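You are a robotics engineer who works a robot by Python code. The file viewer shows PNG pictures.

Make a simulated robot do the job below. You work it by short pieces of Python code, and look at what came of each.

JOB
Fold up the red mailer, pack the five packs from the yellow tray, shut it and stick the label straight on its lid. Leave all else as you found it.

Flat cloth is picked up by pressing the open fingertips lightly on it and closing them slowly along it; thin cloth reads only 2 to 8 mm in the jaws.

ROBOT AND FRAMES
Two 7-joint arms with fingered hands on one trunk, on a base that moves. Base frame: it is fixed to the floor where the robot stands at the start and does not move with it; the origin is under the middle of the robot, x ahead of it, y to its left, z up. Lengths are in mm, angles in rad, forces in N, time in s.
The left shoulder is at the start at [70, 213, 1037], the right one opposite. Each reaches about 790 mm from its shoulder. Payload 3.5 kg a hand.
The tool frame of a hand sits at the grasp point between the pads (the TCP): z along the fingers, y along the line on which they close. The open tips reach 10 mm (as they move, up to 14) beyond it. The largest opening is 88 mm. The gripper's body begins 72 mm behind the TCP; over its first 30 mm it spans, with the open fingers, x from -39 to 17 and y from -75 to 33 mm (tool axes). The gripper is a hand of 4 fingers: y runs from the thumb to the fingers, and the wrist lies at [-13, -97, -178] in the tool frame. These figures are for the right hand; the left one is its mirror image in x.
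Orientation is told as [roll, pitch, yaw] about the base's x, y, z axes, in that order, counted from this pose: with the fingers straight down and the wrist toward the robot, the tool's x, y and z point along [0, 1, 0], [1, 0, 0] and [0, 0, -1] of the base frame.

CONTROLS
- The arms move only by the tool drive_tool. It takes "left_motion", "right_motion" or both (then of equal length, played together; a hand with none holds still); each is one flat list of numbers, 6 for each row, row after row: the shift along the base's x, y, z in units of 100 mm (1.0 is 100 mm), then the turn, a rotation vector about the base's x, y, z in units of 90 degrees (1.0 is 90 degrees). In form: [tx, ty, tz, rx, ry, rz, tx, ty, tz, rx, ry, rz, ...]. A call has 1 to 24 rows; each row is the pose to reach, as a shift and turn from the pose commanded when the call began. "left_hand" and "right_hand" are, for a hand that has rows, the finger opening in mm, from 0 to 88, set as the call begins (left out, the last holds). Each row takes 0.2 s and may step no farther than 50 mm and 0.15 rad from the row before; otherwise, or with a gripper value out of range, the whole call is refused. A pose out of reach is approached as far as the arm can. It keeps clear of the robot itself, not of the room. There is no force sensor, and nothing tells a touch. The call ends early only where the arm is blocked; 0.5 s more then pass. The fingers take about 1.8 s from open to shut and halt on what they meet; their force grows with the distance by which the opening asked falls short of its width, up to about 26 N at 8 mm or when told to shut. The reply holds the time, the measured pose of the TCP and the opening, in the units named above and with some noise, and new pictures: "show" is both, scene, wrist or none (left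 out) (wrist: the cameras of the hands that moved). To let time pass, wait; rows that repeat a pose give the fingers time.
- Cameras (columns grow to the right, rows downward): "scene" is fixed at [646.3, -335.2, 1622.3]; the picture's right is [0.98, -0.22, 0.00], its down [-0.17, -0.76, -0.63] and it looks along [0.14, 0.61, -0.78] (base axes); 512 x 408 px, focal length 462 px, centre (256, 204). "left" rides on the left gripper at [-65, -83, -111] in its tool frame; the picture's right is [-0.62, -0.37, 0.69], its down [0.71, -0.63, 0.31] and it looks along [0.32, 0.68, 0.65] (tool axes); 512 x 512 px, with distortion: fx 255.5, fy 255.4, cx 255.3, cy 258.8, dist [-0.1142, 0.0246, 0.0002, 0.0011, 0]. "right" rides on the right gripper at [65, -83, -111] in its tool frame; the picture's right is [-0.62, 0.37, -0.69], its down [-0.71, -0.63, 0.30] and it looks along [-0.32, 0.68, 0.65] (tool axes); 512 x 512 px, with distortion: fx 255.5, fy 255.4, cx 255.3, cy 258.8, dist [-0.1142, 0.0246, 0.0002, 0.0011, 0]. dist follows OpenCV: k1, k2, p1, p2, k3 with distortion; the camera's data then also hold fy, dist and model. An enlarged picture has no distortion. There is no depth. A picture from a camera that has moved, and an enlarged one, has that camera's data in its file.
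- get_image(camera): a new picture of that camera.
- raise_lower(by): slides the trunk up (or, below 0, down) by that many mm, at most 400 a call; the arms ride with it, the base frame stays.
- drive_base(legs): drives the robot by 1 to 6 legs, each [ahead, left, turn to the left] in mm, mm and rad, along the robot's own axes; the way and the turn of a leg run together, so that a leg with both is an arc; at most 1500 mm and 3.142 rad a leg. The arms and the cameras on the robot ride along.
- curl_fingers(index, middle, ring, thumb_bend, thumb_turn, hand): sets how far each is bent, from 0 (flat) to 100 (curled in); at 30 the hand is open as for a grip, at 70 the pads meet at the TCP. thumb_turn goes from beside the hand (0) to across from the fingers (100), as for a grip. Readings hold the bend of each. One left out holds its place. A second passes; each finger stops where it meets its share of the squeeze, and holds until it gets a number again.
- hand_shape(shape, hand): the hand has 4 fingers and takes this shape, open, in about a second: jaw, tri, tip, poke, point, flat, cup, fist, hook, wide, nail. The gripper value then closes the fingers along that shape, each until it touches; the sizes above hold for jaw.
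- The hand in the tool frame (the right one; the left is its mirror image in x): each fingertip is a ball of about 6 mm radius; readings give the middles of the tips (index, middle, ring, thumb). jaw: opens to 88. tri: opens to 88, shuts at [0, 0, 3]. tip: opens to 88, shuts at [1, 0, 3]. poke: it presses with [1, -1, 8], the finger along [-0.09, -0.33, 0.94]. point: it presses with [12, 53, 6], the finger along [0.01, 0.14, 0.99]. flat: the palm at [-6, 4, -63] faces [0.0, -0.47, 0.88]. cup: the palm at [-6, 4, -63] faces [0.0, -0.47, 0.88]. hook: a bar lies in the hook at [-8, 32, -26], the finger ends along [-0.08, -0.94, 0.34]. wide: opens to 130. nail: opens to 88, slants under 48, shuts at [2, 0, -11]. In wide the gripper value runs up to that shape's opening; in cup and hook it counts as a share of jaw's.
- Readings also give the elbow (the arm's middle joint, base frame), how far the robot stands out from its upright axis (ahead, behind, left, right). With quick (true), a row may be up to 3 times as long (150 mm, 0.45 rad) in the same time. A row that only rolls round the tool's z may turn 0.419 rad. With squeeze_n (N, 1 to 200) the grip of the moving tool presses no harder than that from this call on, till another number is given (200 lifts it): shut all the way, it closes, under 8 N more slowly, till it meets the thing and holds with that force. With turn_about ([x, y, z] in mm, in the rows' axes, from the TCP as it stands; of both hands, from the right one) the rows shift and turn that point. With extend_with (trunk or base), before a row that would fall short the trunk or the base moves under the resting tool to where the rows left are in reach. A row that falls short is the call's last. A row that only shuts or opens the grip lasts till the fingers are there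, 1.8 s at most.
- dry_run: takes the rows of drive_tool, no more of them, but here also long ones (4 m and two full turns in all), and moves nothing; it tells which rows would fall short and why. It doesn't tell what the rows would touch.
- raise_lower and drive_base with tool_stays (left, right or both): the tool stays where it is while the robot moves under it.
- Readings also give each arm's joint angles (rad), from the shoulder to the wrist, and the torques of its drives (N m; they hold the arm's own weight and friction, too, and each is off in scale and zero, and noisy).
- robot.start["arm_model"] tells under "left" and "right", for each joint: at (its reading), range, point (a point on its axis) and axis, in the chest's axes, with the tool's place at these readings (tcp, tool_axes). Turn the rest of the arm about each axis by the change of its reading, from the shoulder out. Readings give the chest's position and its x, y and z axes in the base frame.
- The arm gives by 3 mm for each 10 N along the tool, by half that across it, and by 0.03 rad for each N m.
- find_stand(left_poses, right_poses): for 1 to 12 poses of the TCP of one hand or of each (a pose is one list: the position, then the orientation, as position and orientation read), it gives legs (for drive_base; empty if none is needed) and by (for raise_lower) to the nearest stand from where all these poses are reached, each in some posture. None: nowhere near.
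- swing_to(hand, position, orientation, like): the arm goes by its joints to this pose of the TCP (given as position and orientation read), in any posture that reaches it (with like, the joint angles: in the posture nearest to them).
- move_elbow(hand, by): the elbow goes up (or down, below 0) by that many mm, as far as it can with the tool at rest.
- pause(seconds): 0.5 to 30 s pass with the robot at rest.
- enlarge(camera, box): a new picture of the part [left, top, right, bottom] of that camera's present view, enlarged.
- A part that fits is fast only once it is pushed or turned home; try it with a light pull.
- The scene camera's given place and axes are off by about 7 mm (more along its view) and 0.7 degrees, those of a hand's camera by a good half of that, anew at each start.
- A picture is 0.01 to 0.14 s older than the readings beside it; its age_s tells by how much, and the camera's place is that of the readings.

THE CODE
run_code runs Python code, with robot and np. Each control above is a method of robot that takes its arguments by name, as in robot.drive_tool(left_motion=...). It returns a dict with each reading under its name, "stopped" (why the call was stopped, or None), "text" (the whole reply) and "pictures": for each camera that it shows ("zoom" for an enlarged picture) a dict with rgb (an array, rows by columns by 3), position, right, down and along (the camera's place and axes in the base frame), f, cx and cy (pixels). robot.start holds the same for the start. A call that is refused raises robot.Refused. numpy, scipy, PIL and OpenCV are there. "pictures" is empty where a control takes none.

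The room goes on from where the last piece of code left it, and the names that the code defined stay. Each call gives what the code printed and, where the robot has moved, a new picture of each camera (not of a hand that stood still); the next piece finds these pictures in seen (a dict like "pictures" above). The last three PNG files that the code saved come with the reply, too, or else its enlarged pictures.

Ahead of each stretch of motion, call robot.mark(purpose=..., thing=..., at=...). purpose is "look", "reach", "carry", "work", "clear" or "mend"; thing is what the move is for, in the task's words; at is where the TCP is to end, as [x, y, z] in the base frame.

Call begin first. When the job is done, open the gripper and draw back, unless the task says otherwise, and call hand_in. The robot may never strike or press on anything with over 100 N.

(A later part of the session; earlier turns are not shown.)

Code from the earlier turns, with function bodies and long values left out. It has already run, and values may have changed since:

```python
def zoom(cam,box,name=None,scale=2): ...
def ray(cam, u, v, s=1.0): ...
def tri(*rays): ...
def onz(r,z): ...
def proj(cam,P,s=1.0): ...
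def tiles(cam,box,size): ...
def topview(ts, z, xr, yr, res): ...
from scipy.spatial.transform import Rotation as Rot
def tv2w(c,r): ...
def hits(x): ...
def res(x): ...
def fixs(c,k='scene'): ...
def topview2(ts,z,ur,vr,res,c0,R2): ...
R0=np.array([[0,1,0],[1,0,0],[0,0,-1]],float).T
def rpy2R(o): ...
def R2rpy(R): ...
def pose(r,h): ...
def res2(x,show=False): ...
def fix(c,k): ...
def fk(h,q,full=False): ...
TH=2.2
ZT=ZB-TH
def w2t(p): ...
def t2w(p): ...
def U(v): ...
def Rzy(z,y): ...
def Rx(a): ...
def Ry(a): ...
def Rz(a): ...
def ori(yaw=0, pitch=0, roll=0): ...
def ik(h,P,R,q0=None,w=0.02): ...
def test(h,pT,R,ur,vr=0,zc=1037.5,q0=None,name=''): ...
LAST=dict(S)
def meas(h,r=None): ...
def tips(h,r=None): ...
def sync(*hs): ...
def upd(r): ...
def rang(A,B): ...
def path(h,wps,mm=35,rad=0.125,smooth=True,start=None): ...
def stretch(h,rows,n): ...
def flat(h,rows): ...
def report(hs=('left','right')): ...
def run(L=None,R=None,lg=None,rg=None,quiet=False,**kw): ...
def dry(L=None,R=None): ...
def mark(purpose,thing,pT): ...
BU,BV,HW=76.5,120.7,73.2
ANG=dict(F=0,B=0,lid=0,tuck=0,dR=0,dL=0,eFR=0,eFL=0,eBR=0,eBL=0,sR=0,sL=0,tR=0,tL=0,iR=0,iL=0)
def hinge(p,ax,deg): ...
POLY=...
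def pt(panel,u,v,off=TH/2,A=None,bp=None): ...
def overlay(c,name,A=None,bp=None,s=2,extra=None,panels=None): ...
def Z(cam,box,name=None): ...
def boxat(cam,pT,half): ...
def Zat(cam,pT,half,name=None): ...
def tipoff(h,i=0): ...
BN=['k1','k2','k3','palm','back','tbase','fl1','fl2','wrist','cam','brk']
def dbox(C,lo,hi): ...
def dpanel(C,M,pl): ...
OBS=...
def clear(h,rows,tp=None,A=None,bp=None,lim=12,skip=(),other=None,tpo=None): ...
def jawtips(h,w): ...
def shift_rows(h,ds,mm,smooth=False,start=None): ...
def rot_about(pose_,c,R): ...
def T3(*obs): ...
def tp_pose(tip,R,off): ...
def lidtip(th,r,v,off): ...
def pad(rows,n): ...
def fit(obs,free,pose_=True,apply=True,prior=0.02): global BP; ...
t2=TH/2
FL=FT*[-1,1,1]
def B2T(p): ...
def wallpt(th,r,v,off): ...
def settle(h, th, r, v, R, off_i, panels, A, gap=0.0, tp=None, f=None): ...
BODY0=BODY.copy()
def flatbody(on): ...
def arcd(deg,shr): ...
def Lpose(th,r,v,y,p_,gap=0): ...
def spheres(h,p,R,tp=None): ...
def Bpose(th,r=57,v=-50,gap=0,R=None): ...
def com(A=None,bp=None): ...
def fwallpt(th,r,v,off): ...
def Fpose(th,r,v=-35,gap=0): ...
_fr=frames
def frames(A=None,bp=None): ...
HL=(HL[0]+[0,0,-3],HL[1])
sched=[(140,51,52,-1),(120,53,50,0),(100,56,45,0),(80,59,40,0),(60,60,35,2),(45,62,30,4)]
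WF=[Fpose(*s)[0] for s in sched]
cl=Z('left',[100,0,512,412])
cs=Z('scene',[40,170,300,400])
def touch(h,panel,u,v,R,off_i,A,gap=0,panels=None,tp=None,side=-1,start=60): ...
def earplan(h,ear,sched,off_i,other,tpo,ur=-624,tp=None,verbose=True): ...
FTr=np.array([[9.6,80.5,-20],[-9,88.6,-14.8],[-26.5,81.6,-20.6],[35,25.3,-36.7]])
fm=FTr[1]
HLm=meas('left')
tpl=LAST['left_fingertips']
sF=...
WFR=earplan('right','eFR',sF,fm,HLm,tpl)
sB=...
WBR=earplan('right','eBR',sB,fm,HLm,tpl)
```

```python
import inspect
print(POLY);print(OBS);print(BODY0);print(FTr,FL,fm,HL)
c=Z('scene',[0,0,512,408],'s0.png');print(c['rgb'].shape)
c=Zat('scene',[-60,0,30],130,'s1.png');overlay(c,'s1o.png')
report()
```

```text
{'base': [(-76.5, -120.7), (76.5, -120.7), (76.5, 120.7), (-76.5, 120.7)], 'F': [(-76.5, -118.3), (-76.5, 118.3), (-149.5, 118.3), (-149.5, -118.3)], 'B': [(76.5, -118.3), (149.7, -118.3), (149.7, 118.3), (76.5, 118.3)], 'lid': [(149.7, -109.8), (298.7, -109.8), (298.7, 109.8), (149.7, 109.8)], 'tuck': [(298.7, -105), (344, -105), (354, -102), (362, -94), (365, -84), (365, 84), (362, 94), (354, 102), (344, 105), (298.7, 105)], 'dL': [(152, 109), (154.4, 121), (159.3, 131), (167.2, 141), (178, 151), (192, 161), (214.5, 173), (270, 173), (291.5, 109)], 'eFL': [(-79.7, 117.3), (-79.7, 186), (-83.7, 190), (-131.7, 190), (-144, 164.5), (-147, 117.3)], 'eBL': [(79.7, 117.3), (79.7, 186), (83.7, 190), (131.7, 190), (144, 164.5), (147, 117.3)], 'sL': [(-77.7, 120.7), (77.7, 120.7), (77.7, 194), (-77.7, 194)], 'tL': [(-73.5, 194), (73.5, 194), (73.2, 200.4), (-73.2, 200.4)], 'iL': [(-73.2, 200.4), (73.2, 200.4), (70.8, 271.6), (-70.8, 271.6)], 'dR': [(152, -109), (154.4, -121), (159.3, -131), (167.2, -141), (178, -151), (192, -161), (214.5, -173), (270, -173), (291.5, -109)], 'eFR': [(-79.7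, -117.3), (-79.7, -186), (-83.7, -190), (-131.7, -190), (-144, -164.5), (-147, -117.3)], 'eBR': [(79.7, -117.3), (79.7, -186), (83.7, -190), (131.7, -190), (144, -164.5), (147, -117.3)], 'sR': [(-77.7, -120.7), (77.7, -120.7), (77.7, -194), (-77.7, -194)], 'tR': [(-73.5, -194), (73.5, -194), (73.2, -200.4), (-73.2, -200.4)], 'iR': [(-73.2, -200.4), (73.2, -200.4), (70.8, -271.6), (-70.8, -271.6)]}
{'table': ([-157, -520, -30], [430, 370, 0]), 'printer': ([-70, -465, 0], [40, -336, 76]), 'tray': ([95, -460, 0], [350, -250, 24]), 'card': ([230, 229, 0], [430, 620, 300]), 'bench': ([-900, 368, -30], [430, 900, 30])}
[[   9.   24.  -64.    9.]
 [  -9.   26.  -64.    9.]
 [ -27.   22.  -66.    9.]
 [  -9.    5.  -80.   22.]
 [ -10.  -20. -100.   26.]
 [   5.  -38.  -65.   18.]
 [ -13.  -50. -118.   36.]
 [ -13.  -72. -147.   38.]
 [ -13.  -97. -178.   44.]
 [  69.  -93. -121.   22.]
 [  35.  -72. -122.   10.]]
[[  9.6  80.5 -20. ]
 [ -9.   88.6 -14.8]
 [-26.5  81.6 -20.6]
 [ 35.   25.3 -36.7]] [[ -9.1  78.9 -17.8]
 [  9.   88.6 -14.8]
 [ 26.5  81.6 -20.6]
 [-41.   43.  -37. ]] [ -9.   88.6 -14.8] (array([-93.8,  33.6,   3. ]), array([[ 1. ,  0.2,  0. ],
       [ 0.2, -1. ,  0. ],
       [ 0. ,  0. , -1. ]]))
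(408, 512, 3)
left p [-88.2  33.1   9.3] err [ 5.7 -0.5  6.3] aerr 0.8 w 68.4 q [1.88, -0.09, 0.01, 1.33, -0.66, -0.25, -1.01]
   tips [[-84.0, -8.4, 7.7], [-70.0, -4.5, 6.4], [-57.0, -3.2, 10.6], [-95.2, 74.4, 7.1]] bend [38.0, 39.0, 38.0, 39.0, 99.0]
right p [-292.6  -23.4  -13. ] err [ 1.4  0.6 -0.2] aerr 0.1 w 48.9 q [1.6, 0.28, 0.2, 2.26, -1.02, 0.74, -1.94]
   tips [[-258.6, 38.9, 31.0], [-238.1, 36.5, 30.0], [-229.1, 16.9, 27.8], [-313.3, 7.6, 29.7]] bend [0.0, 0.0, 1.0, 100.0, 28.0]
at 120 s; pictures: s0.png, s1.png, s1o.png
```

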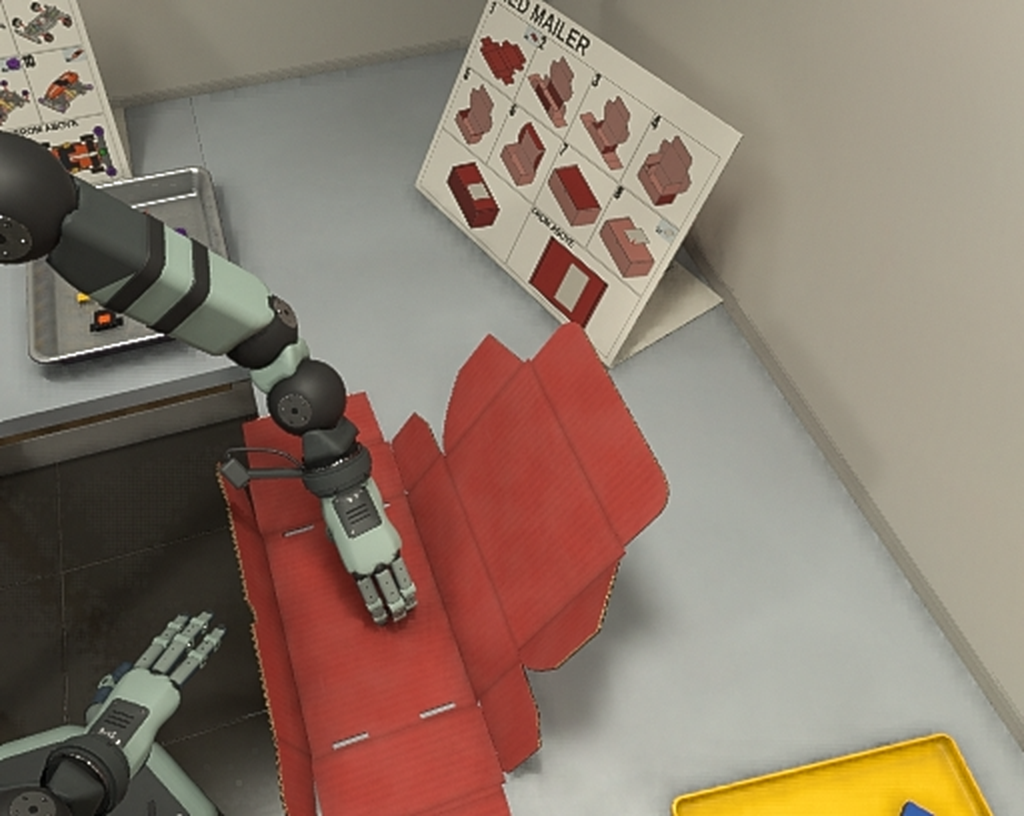

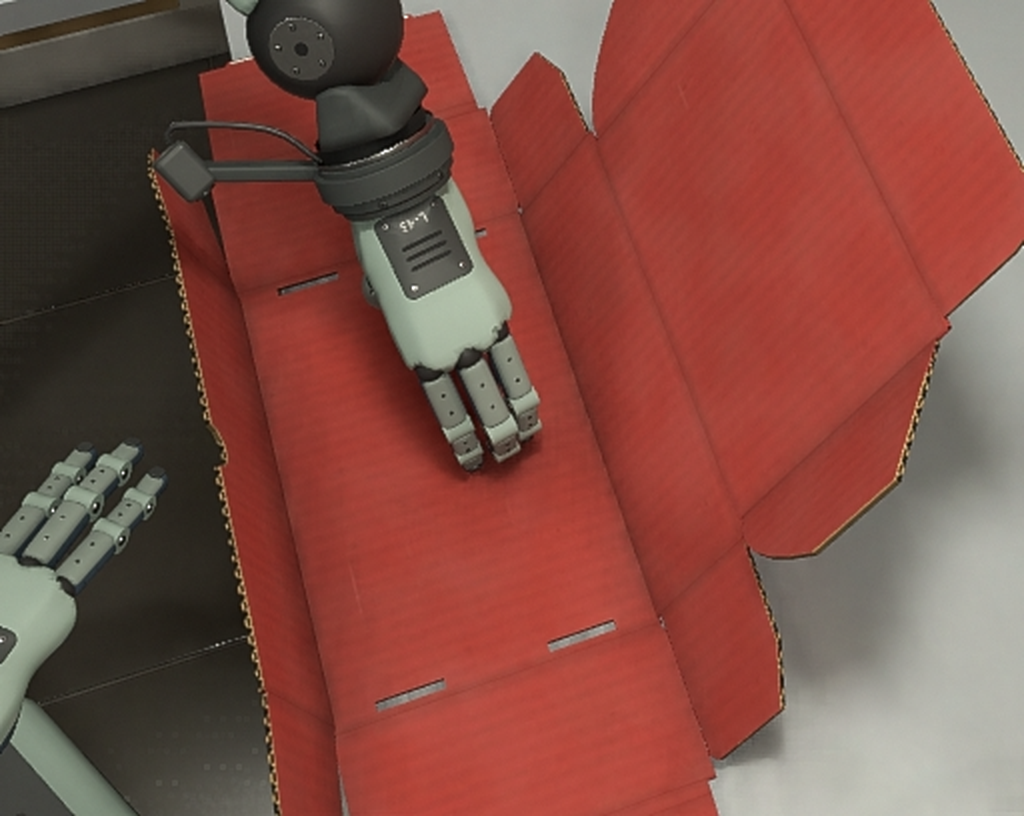

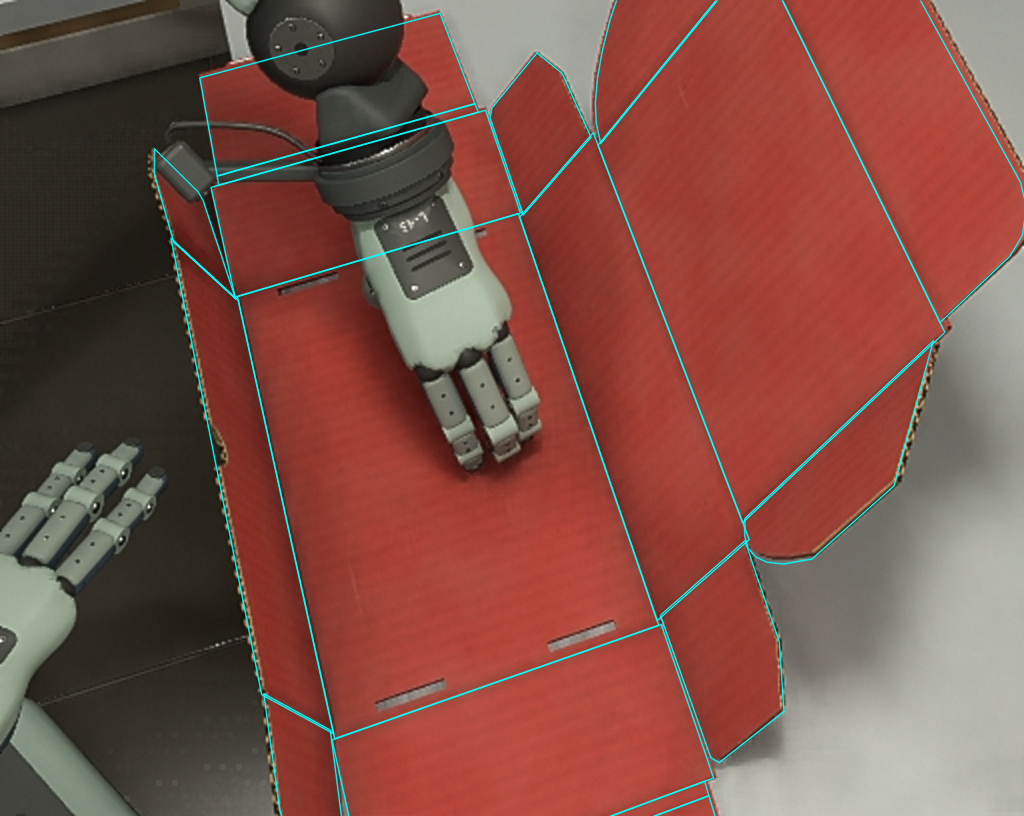

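```python
def ypr(R):
    M=R@R0.T;a=Rot.from_matrix(M).as_euler('ZYX',degrees=True);return round(a[0]),round(-a[1]),round(a[2])
for nm,W in (('WFR',WFR),('WBR',WBR)):
    print(nm)
    for p,R in W: print(p.round(0),ypr(R),(p+R@fm).round(0))
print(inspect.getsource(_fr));print(BU,TH,BN)
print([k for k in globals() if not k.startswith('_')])
print(LAST.keys())
```

```text
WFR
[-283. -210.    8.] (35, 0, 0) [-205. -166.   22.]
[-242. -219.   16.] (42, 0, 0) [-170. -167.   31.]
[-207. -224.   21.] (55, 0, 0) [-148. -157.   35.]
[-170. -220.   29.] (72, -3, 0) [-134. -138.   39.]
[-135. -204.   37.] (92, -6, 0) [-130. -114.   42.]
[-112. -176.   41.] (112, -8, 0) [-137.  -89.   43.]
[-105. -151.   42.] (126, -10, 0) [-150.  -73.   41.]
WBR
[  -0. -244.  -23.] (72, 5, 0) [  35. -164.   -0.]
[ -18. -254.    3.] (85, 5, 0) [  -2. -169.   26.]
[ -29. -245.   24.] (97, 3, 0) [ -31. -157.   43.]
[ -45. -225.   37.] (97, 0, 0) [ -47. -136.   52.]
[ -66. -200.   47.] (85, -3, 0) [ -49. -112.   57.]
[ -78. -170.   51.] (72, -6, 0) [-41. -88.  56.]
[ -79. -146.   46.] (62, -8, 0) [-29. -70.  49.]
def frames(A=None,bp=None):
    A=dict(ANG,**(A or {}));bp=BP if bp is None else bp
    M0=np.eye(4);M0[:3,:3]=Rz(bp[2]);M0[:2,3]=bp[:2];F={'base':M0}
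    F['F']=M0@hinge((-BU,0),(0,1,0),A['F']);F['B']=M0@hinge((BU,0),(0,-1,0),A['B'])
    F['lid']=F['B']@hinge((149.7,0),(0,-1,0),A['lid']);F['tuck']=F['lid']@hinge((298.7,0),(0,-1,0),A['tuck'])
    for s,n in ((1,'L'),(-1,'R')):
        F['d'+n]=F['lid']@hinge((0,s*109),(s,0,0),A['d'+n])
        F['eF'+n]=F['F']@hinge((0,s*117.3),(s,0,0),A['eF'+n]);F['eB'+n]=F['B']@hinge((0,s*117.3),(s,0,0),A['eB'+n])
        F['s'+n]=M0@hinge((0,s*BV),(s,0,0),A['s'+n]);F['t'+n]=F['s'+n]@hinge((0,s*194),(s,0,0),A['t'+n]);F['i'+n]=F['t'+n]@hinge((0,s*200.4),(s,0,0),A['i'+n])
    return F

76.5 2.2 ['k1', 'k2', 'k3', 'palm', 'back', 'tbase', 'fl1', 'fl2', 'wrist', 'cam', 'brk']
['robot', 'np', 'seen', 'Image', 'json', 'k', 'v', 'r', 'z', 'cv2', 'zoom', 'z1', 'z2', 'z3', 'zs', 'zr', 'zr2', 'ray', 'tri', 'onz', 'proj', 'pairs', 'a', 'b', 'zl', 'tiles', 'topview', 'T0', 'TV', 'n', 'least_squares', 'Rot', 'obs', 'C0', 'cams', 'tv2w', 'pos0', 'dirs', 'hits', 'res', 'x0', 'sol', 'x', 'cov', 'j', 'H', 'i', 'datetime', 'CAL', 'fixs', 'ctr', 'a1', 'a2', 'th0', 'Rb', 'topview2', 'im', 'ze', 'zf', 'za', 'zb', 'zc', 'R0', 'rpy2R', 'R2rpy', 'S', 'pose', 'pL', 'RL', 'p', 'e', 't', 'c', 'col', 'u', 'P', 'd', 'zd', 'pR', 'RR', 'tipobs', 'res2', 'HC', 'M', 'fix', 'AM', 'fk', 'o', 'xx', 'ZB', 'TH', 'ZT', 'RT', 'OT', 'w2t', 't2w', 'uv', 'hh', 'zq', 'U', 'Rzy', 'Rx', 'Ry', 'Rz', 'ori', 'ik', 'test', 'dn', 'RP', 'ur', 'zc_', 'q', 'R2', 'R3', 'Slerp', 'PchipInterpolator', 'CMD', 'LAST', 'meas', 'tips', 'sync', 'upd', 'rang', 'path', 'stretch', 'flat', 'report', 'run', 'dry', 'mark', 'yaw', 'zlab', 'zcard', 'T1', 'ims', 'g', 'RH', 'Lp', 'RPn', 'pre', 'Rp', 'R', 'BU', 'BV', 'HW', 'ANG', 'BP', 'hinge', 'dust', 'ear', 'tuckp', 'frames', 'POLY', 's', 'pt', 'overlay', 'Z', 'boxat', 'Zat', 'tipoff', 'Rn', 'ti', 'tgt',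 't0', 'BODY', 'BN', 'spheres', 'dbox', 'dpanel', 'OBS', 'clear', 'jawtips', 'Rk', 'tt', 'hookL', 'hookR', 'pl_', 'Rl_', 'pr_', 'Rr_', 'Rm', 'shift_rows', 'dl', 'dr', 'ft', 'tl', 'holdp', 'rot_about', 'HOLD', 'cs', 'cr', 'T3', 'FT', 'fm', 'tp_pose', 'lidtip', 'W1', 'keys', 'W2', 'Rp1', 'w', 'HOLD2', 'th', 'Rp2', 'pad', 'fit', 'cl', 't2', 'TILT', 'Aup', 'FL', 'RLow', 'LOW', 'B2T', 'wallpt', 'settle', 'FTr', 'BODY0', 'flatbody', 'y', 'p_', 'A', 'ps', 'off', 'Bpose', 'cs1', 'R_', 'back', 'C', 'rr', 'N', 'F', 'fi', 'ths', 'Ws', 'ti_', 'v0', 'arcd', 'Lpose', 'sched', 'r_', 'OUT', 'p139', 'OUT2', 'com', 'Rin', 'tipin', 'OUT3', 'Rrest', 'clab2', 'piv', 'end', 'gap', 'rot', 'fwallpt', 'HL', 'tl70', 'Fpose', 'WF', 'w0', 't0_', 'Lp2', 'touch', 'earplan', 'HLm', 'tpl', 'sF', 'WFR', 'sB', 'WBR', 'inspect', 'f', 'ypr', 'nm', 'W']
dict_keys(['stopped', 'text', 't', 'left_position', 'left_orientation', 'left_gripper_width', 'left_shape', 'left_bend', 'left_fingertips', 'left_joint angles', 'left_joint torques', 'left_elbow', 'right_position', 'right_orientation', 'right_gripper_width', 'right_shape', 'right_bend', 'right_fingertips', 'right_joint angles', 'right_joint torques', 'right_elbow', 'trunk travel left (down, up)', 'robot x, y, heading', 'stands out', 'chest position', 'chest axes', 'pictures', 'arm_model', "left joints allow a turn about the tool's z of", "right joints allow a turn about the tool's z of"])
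at 120 s; pictures: none, as the robot has not moved
```

```python
print(sF,sB)
sB=[(0,52,52,52,82,0,8),(25,58,53,46,88,0,0),(50,61,55,38,95,0,0),(75,59,55,32,95,0,0),(100,55,55,28,85,-3,0),(122,49,55,28,72,-6,0),(141,43,55,28,62,-8,0)]
WBR=earplan('right','eBR',sB,fm,HLm,tpl)
for p,R in WBR: print(p.round(0),ypr(R),(p+R@fm).round(0))
app=path('right',[tp_pose([-232,-80,26],ori(42,8),fm),WFR[0]],mm=45)
clear('right',app,other=HLm,tpo=tpl,lim=25)
foldF=path('right',WFR[1:],mm=16,start=WFR[0]);print(len(app),len(foldF))
dry(R=app+foldF)
```

```text
[(-5, 76, 55, 28, 35, 0, 8), (20, 77, 55, 28, 42, 0, 0), (45, 78, 55, 28, 55, 0, 0), (70, 77, 55, 28, 72, -3, -1), (95, 75, 55, 28, 92, -6, -1), (120, 72, 55, 28, 112, -8, -2), (141, 69, 55, 28, 126, -10, -2)] [(0, 52, 55, 34, 72, 5, 6), (20, 54, 55, 32, 85, 5, 0), (45, 56, 55, 30, 97, 3, 0), (70, 55, 55, 28, 97, 0, -1), (95, 52, 55, 28, 85, -3, -1), (120, 47, 55, 28, 72, -6, -2), (141, 42, 55, 28, 62, -8, -2)]
0 (46.0, 'eBR', 'i0.6') ik 14 0.16 right 1 rows; near: {}
25 (21.0, 'eBR', 'i1') ik 0 0.35 right 1 rows; near: {}
50 (11.0, 'eBR', 'i1') ik 0 0.58 right 1 rows; near: {}
75 (8.5, 'eBR', 'm1') ik 0 0.77 right 1 rows; near: {}
100 (8.0, 'eBR', 'm1') ik 0 0.67 right 1 rows; near: {}
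122 (8.0, 'eBR', 'm1') ik 0 0.58 right 1 rows; near: {}
141 (7.5, 'eBR', 'm1') ik 0 0.53 right 1 rows; near: {}
[  25. -247.   -1.] (82, 0, 0) [  46. -160.   14.]
[ -13. -254.   27.] (88, 0, 0) [  -0. -166.   42.]
[ -36. -243.   37.] (95, 0, 0) [ -34. -154.   51.]
[ -51. -222.   40.] (95, 0, 0) [ -50. -133.   55.]
[ -69. -197.   46.] (85, -3, 0) [ -52. -109.   56.]
[ -80. -170.   50.] (72, -6, 0) [-43. -88.  56.]
[ -81. -147.   47.] (62, -8, 0) [-31. -72.  50.]
right 5 rows; near: {'eFR': (7.7, 'r1', 4)}
5 15
20 rows: every row is in reach
right fingertips at the last pose, as now bent (base frame): [[546.0, -16.0, 828.0], [555.0, 2.0, 823.0], [574.0, 8.0, 825.0], [563.0, -72.0, 855.0]]
at 120 s; pictures: scene
```

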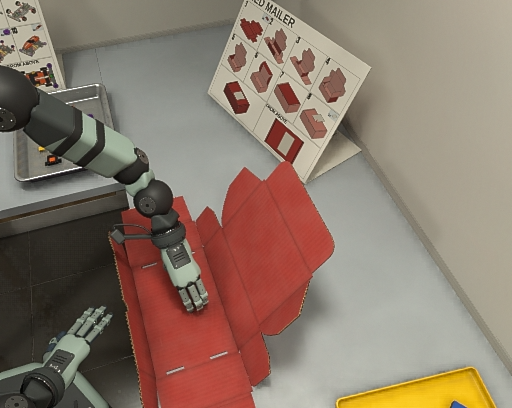

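```python
mark('reach','front right ear of the red mailer',WFR[0][0])
run(R=app,quiet=True)
mark('work','front right ear of the red mailer',WFR[-1][0])
run(R=foldF)
cs=Zat('scene',[-110,-60,30],90,'s1.png');overlay(cs,'s1o.png',A={'eFR':141,'F':69},extra=tips('right'))
cl=Z('left',[0,0,512,512],'l.png')
```

```text
right p [-103.5 -150.4   41.8] err [ 1.   0.5 -0.3] aerr 0.3 w 48.8 q [1.87, -0.01, -0.17, 1.09, -0.91, -0.9, -1.57]
   tips [[-159.9, -89.1, 47.6], [-150.4, -71.7, 41.8], [-131.3, -67.6, 46.2], [-150.1, -145.6, 73.7]] bend [0.0, 0.0, 0.0, 100.0, 28.0]
at 125 s; pictures: scene, right, s1.png, s1o.png, l.png
```

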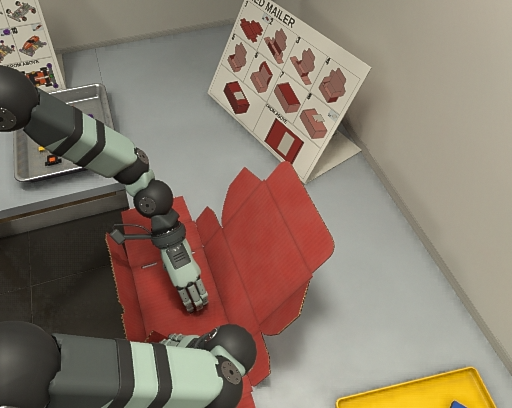

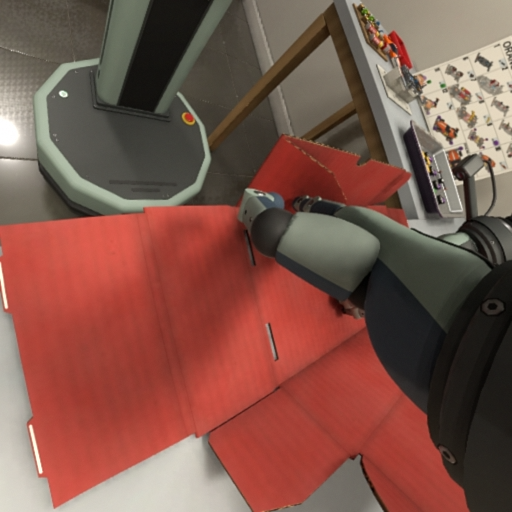

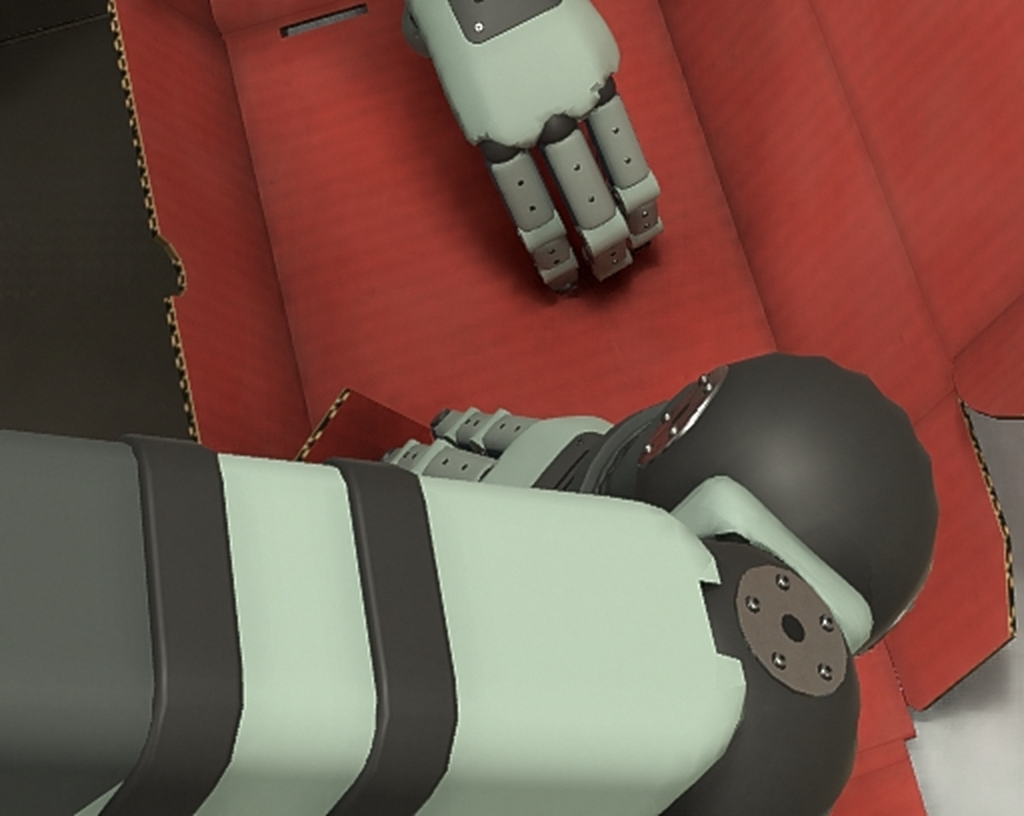

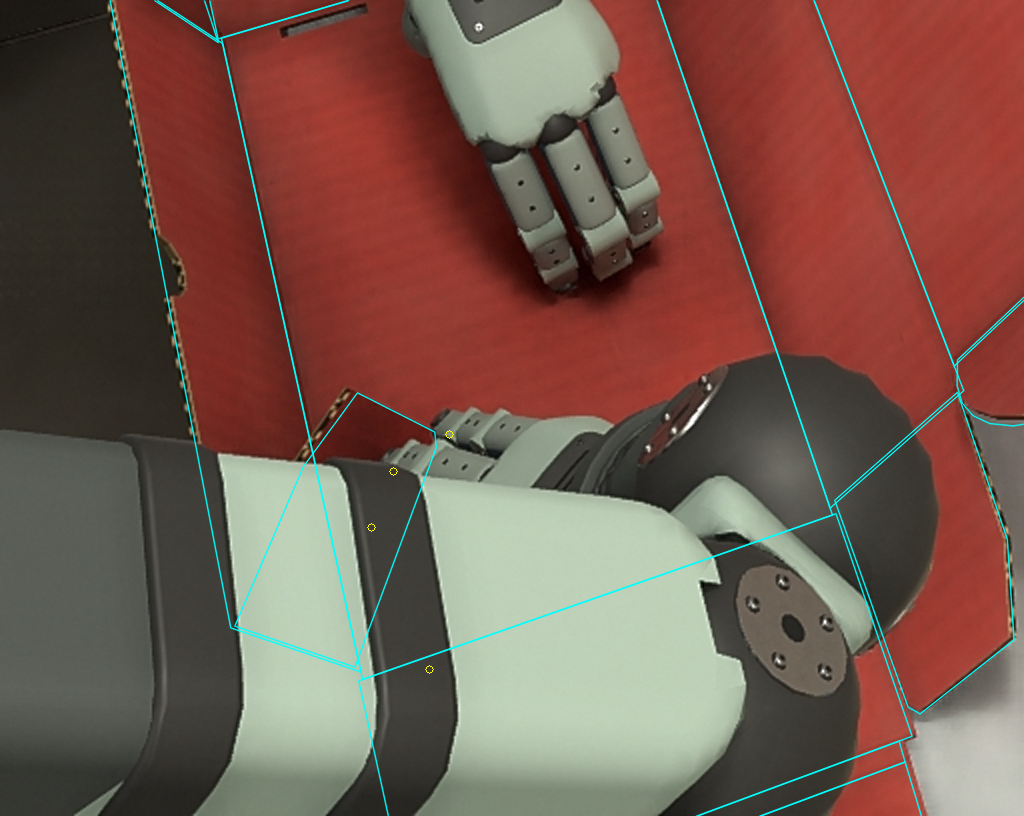

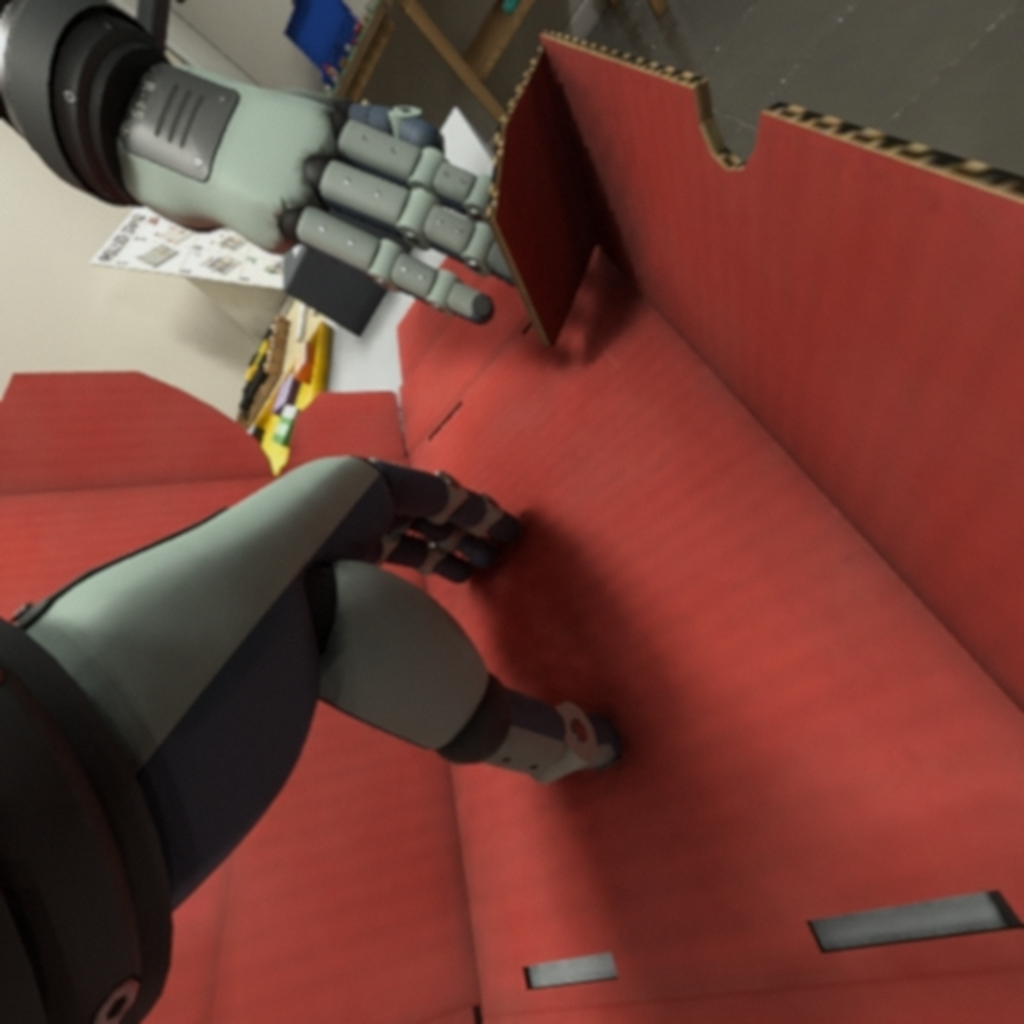

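```python
for d,r_,y,p_ in [(60,45,82,0),(62,42,82,8),(62,42,90,10),(64,40,90,14),(64,44,80,14),(60,44,95,12),(66,42,75,10)]:
    print(d,r_,y,p_,end=' ');W=earplan('right','eBR',[(0,52,d,r_,y,p_,5)],fm,HLm,tpl);print('    ',W[0][0].round(0),(W[0][0]+W[0][1]@fm).round(0))
```

```text
60 45 82 0 0 (37.5, 'eBR', 'i0.8') ik 10 0.16 right 1 rows; near: {}
     [  14. -255.   -1.] [  35. -169.   13.]
62 42 82 8 0 (34.0, 'eBR', 'i0.8') ik 13 0.16 right 1 rows; near: {'printer': (-11.1, 'fl1', 0)}
     [  10. -254.  -14.] [  31. -171.   13.]
62 42 90 10 0 (29.0, 'eBR', 'i1') ik 26 0.16 right 1 rows; near: {'printer': (-15.1, 'fl1', 0)}
     [  18. -255.  -14.] [  27. -171.   16.]
64 40 90 14 0 (28.5, 'eBR', 'i1') ik 29 0.16 right 1 rows; near: {'printer': (-29.2, 'fl1', 0)}
     [  16. -255.  -21.] [  25. -173.   15.]
64 44 80 14 0 (31.5, 'eBR', 'i0.8') ik 14 0.16 right 1 rows; near: {'printer': (-27.1, 'fl1', 0)}
     [   7. -252.  -19.] [  30. -173.   16.]
60 44 95 12 0 (28.0, 'eBR', 'i1') ik 36 0.16 right 1 rows; near: {'printer': (-16.9, 'fl1', 0)}
     [  26. -253.  -14.] [  27. -169.   19.]
66 42 75 10 0 (34.5, 'eBR', 'i0.8') ik 4 0.16 right 1 rows; near: {'printer': (-17.7, 'fl1', 0)}
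     [   1. -254.  -17.] [  31. -175.   13.]
at 125 s; pictures: none, as the robot has not moved
```

```python
fi_=FTr[0]
a=earplan('right','eBR',[(0,52,66,44,80,0,5),(22,58,60,42,86,0,0),(48,61,54,40,93,0,0)],fi_,HLm,tpl)
WBR2=a+WBR[3:]
for p,R in WBR2: print(p.round(0),ypr(R),(p+R@fi_).round(0))
# way back from the front ear, round the end of the back ear
back=[WFR[5],WFR[4],tp_pose([-98,-150,42],ori(86,-3),fm),tp_pose([-45,-204,36],ori(80,0),fm),tp_pose([8,-206,30],ori(80,0),fi_),WBR2[0]]
rows=path('right',back,mm=28)
A={'eFR':73}
clear('right',rows[7:],A=A,other=HLm,tpo=tpl,lim=20)
for p,R in rows: print((p+R@fi_).round(0),ypr(R),end=' ')
foldB=path('right',WBR2[1:],mm=14,start=WBR2[0]);print(len(rows),len(foldB))
dry(R=rows+foldB)
```

```text
0 (19.0, 'eBR', 'i0.8') ik 8 0.16 right 1 rows; near: {}
22 (8.5, 'eBR', 'i0.8') ik 0 0.34 right 1 rows; near: {}
48 (7.0, 'eBR', 'i1') ik 0 0.46 right 1 rows; near: {}
[  16. -256.    4.] (80, 0, 0) [  20. -175.   24.]
[  -8. -249.   24.] (86, 0, 0) [ -12. -168.   44.]
[ -20. -231.   33.] (93, 0, 0) [ -34. -151.   53.]
[ -51. -222.   40.] (95, 0, 0) [ -68. -142.   60.]
[ -69. -197.   46.] (85, -3, 0) [ -72. -115.   62.]
[ -80. -170.   50.] (72, -6, 0) [-63. -89.  62.]
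[ -81. -147.   47.] (62, -8, 0) [-51. -69.  56.]
right 6 rows; near: {'printer': (14.8, 'fl1', 4), 'eBR': (3.9, 'i0.8', 5), 'table': (13.9, 'm1', 5)}
[-156.  -96.   49.] (119, -9, 0) [-152. -103.   50.] (112, -8, 0) [-151. -108.   50.] (105, -7, 0) [-152. -113.   49.] (99, -7, 0) [-148. -123.   49.] (92, -6, 0) [-129. -145.   48.] (88, -4, 0) [-107. -169.   46.] (85, -2, 0) [ -87. -195.   44.] (82, -1, 0) [ -65. -209.   41.] (80, 0, 0) [ -38. -208.   37.] (80, 0, 0) [  -7. -207.   33.] (80, 0, 0) [  11. -204.   29.] (80, 0, 0) [  20. -175.   24.] (80, 0, 0) 13 13
26 rows: right hand would fall short: row 11, 12, 13 (row 11: the arm is stretched; short by 17.0 mm and 0.0 rad; another posture of the arm reaches the last pose; with extend_with the robot looks for a place from which the rows are in reach)
right fingertips at the last pose, as now bent (base frame): [[654.0, 17.0, 837.0], [674.0, 16.0, 831.0], [688.0, 3.0, 835.0], [611.0, -24.0, 861.0]]
at 125 s; pictures: scene
```

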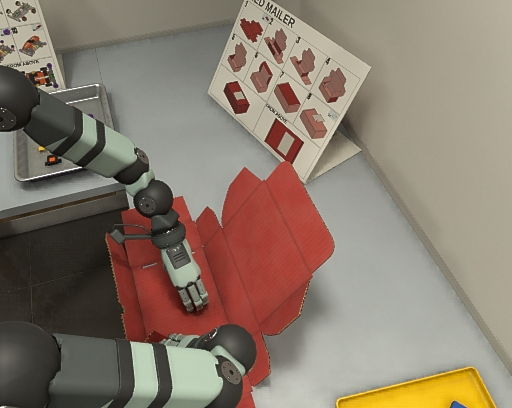

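```python
a=earplan('right','eBR',[(0,52,66,44,69,0,4),(22,58,60,42,80,0,0),(48,61,54,40,90,0,0)],fi_,HLm,tpl)
WBR2=a+WBR[3:]
for p,R in WBR2: print(p.round(0),ypr(R),(p+R@fi_).round(0))
back=[WFR[5],WFR[4],tp_pose([-98,-150,42],ori(82,-3),fm),tp_pose([-45,-203,36],ori(73,0),fm),tp_pose([8,-203,30],ori(68,0),fi_),WBR2[0]]
rows=path('right',back,mm=28)
clear('right',rows[7:],A=A,other=HLm,tpo=tpl,lim=20)
foldB=path('right',WBR2[1:],mm=14,start=WBR2[0]);print(len(rows),len(foldB))
dry(R=rows+foldB[:10])
```

```text
0 (19.5, 'eBR', 'i0.8') ik 0 0.54 right 1 rows; near: {}
22 (9.5, 'eBR', 'i0.8') ik 0 0.58 right 1 rows; near: {}
48 (7.0, 'eBR', 'i1') ik 0 0.57 right 1 rows; near: {}
[   1. -253.    4.] (69, 0, 0) [  21. -175.   24.]
[ -16. -250.   24.] (80, 0, 0) [ -11. -169.   44.]
[ -24. -232.   33.] (90, 0, 0) [ -34. -151.   53.]
[ -51. -222.   40.] (95, 0, 0) [ -68. -142.   60.]
[ -69. -197.   46.] (85, -3, 0) [ -72. -115.   62.]
[ -80. -170.   50.] (72, -6, 0) [-63. -89.  62.]
[ -81. -147.   47.] (62, -8, 0) [-51. -69.  56.]
right 6 rows; near: {'printer': (15.2, 'fl1', 4), 'eBR': (2.6, 'i0.8', 5), 'table': (13.6, 'm1', 5)}
13 12
23 rows: every row is in reach
right fingertips at the last pose, as now bent (base frame): [[642.0, -7.0, 843.0], [662.0, -3.0, 838.0], [678.0, -14.0, 841.0], [608.0, -56.0, 865.0]]
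at 125 s; pictures: scene
```

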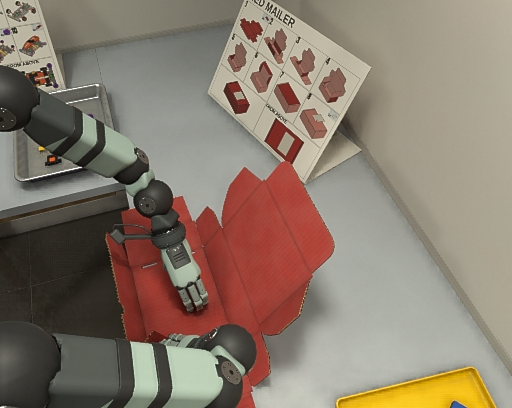

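```python
ANG['eFR']=73
clear('right',foldB,other=HLm,tpo=tpl,lim=20,skip=('eBR',))
mark('reach','back right ear of the red mailer',WBR2[0][0])
run(R=rows)
cs=Zat('scene',[-80,-90,30],100,'s1.png');overlay(cs,'s1o.png',extra=tips('right'))
cl=Z('left',[128,0,384,256],'l.png');overlay(cl,'lo.png',extra=tips('right'))
```

```text
right 12 rows; near: {'eFR': (10.9, 'tIP', 10)}
right p [   3.1 -252.2    3.4] err [ 2.4  1.3 -0.4] aerr 0.4 w 48.8 q [1.45, 0.39, 0.35, 0.45, -0.63, -0.95, -1.1]
   tips [[23.2, -173.8, 23.7], [43.4, -171.4, 19.4], [56.9, -185.9, 22.4], [-20.2, -216.2, 40.4]] bend [0.0, 0.0, 0.0, 100.0, 28.0]
at 129 s; pictures: scene, right, s1o.png, l.png, lo.png
```

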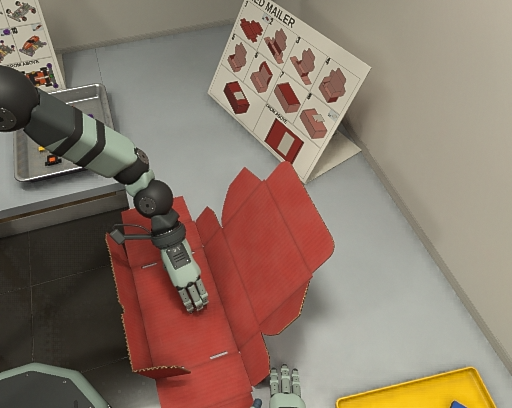

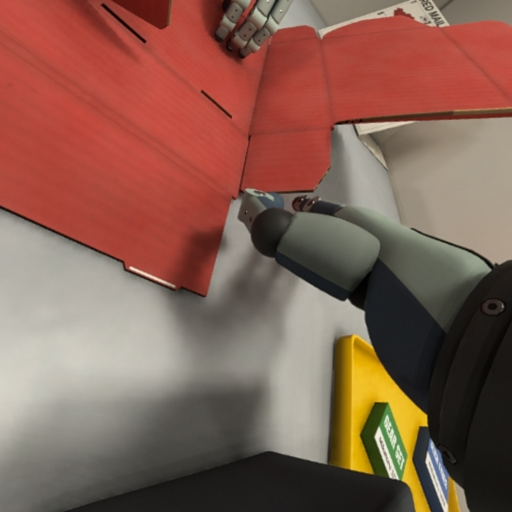

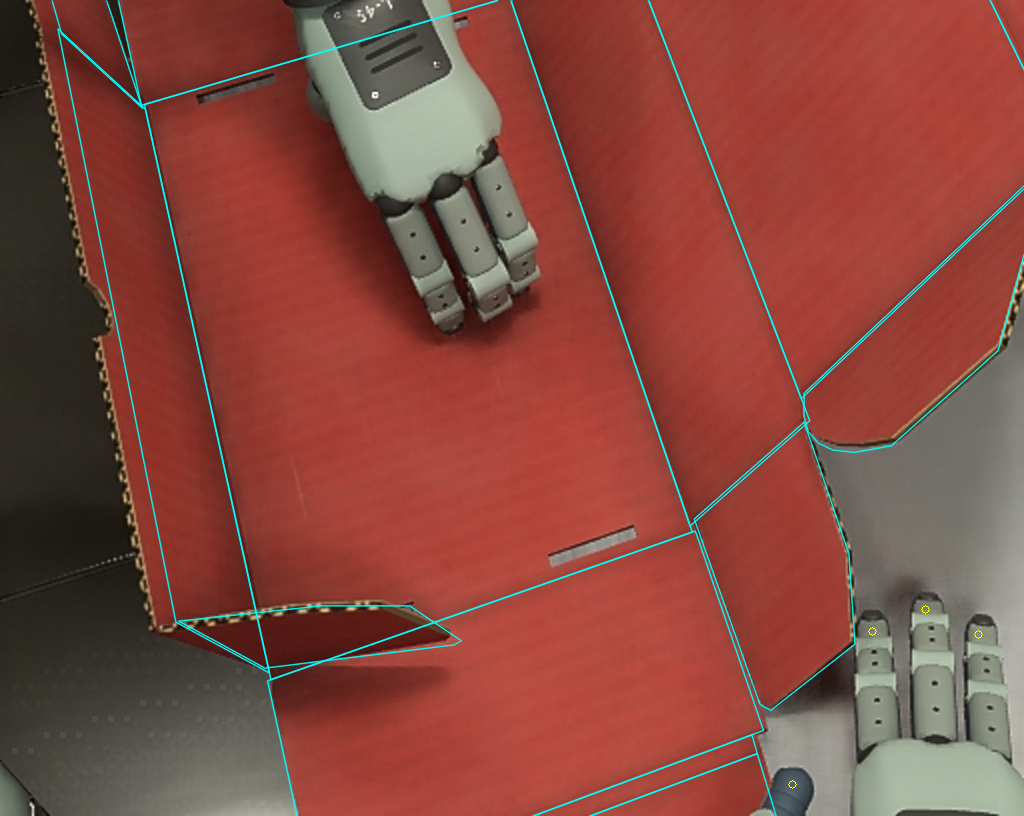

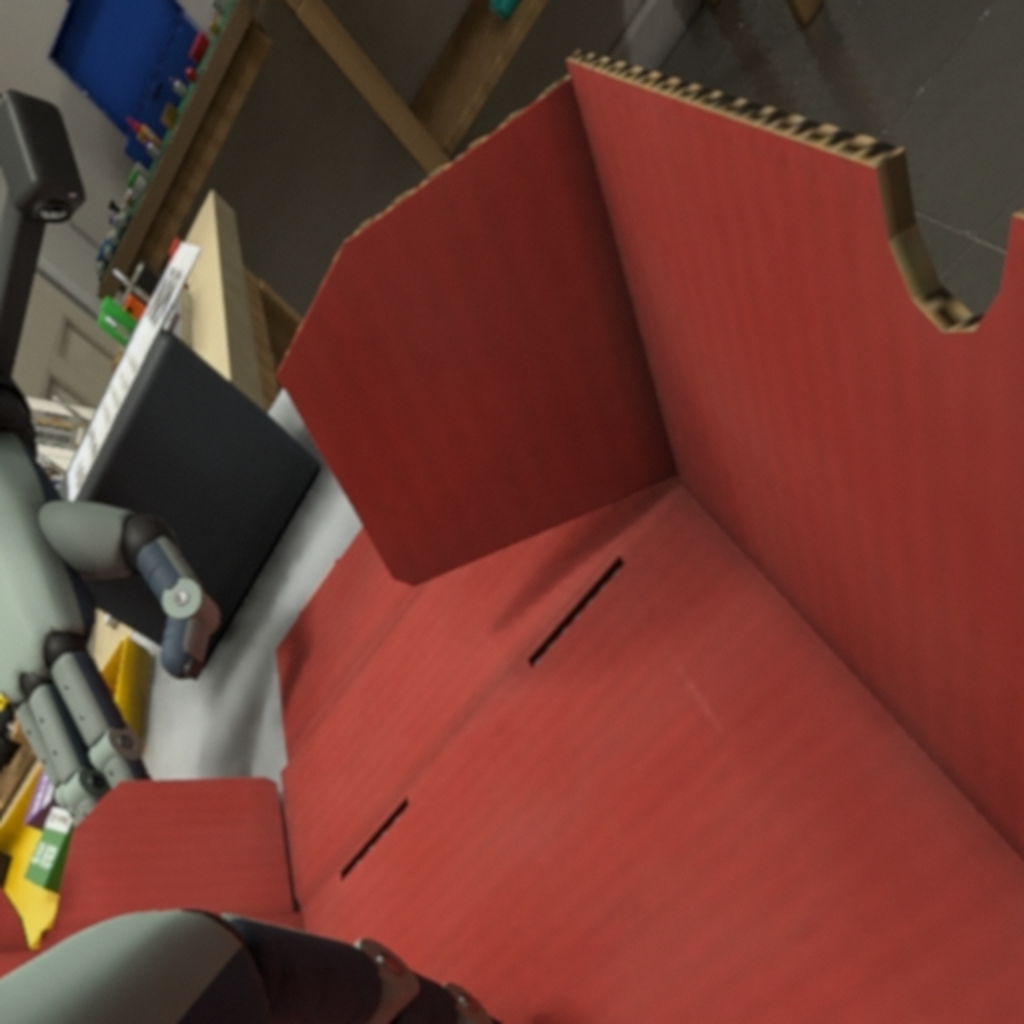

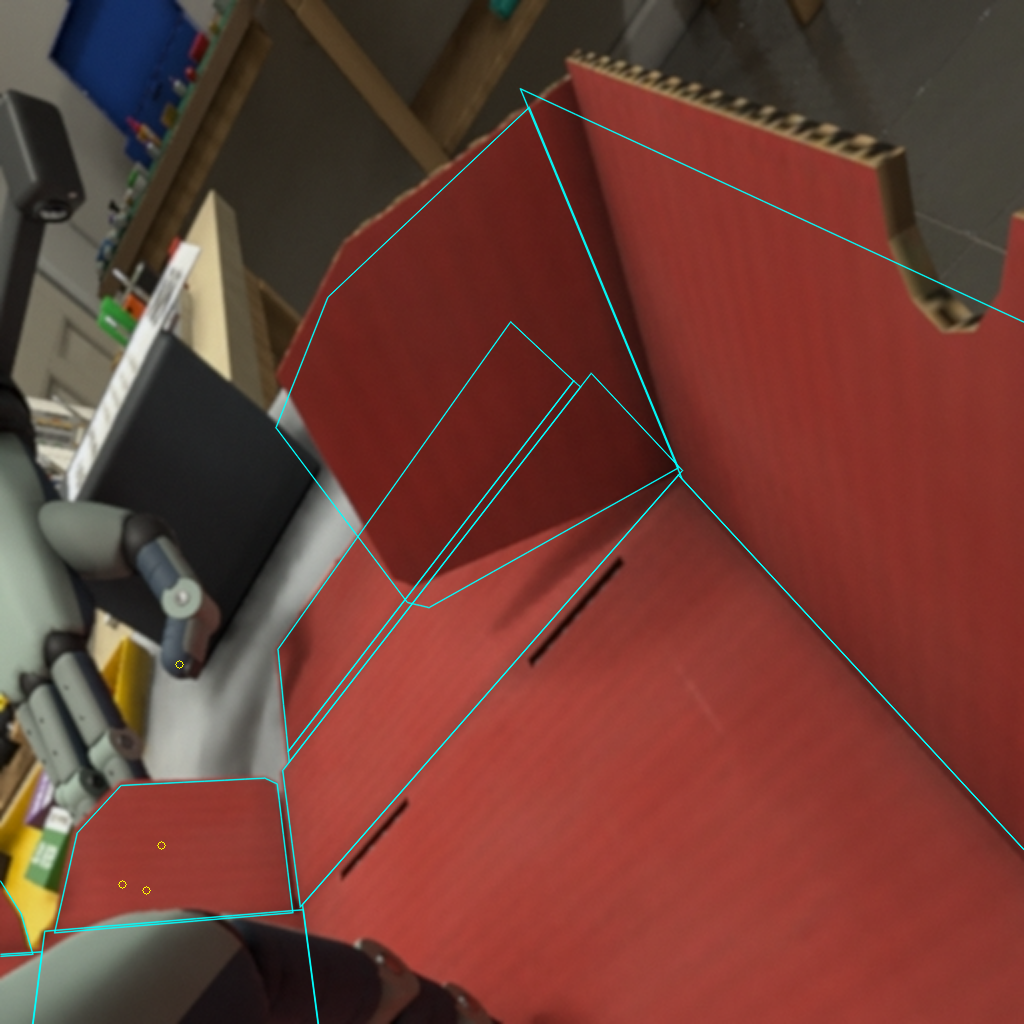

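```python
fit([(cl,('F',-149.5,-118.3,1.1),(567,62)),(cl,('eFR',-131.7,-190,1.1),(279,385)),(cl,('eFR',-144,-164.5,1.1),(345,243)),(cs,('eFR',-131.7,-190),(410,606))],['F','eFR'],pose_=False)
mark('work','back right ear of the red mailer',WBR2[-1][0])
run(R=foldB)
cs=Zat('scene',[-40,-60,30],100,'s1.png');overlay(cs,'s1o.png',A={'eBR':141,'B':43},extra=tips('right'))
cl=Z('left',[64,60,320,316]);overlay(cl,'lo.png',A={'eBR':141,'B':43},extra=tips('right'))
```

```text
Traceback (most recent call last):
  File "code92", line 1, in <module>
    fit([(cl,('F',-149.5,-118.3,1.1),(567,62)),(cl,('eFR',-131.7,-190,1.1),(279,385)),(cl,('eFR',-144,-164.5,1.1),(345,243)),(cs,('eFR',-131.7,-190),(410,606))],['F','eFR'],pose_=False)
    ~~~^^^^^^^^^^^^^^^^^^^^^^^^^^^^^^^^^^^^^^^^^^^^^^^^^^^^^^^^^^^^^^^^^^^^^^^^^^^^^^^^^^^^^^^^^^^^^^^^^^^^^^^^^^^^^^^^^^^^^^^^^^^^^^^^^^^^^^^^^^^^^^^^^^^^^^^^^^^^^^^^^^^^^^^^^^^^^^^^^^
  File "code40", line 12, in fit
    s=least_squares(f,x0);f(s.x,True);A,bp=un(s.x);print();print('pose',np.round(bp,1),{k:round(float(v),1) for k,v in A.items()})
  File "code40", line 9, in f
    c,(k,u,v),uv=o_[:3];P=t2w((F[k]@[u,v,TH/2+(o_[3] if len(o_)>3 else 0),1])[:3]);o,d=ray(c,*uv,2);e=np.cross(P-o,d);r+=list(e)
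      ^^^^^^^
ValueError: too many values to unpack (expected 3)
at 129 s; pictures: none, as the robot has not moved
```

```python
fit([(cl,('F',-149.5,-118.3),(567,62),1.1),(cl,('eFR',-131.7,-190),(279,385),1.1),(cl,('eFR',-144,-164.5),(345,243),1.1),(cs,('eFR',-131.7,-190),(410,606))],['F','eFR'],pose_=False)
mark('work','back right ear of the red mailer',WBR2[-1][0])
run(R=foldB)
cs=Zat('scene',[-40,-60,30],100,'s1.png');overlay(cs,'s1o.png',A={'eBR':141,'B':43},extra=tips('right'))
cl=Z('left',[64,60,320,316]);overlay(cl,'lo.png',A={'eBR':141,'B':43},extra=tips('right'))
```

```text
F -149.5 -118.3 3.7;   eFR -131.7 -190 1.3;   eFR -144 -164.5 2.6;   eFR -131.7 -190 6.6;
pose [-101.6    6.2    1. ] {'F': 70.8, 'eFR': 72.4}
right p [ -80.7 -145.9   45.1] err [ 0.1  0.9 -2.3] aerr 0.2 w 48.8 q [2.04, -0.04, -0.2, 1.47, -0.67, -0.25, -0.83]
   tips [[-50.4, -68.6, 53.5], [-31.6, -69.6, 48.2], [-18.5, -84.8, 52.2], [-97.4, -102.8, 78.0]] bend [0.0, 0.0, 0.0, 100.0, 28.0]
at 133 s; pictures: scene, right, s1.png, s1o.png, lo.png
```

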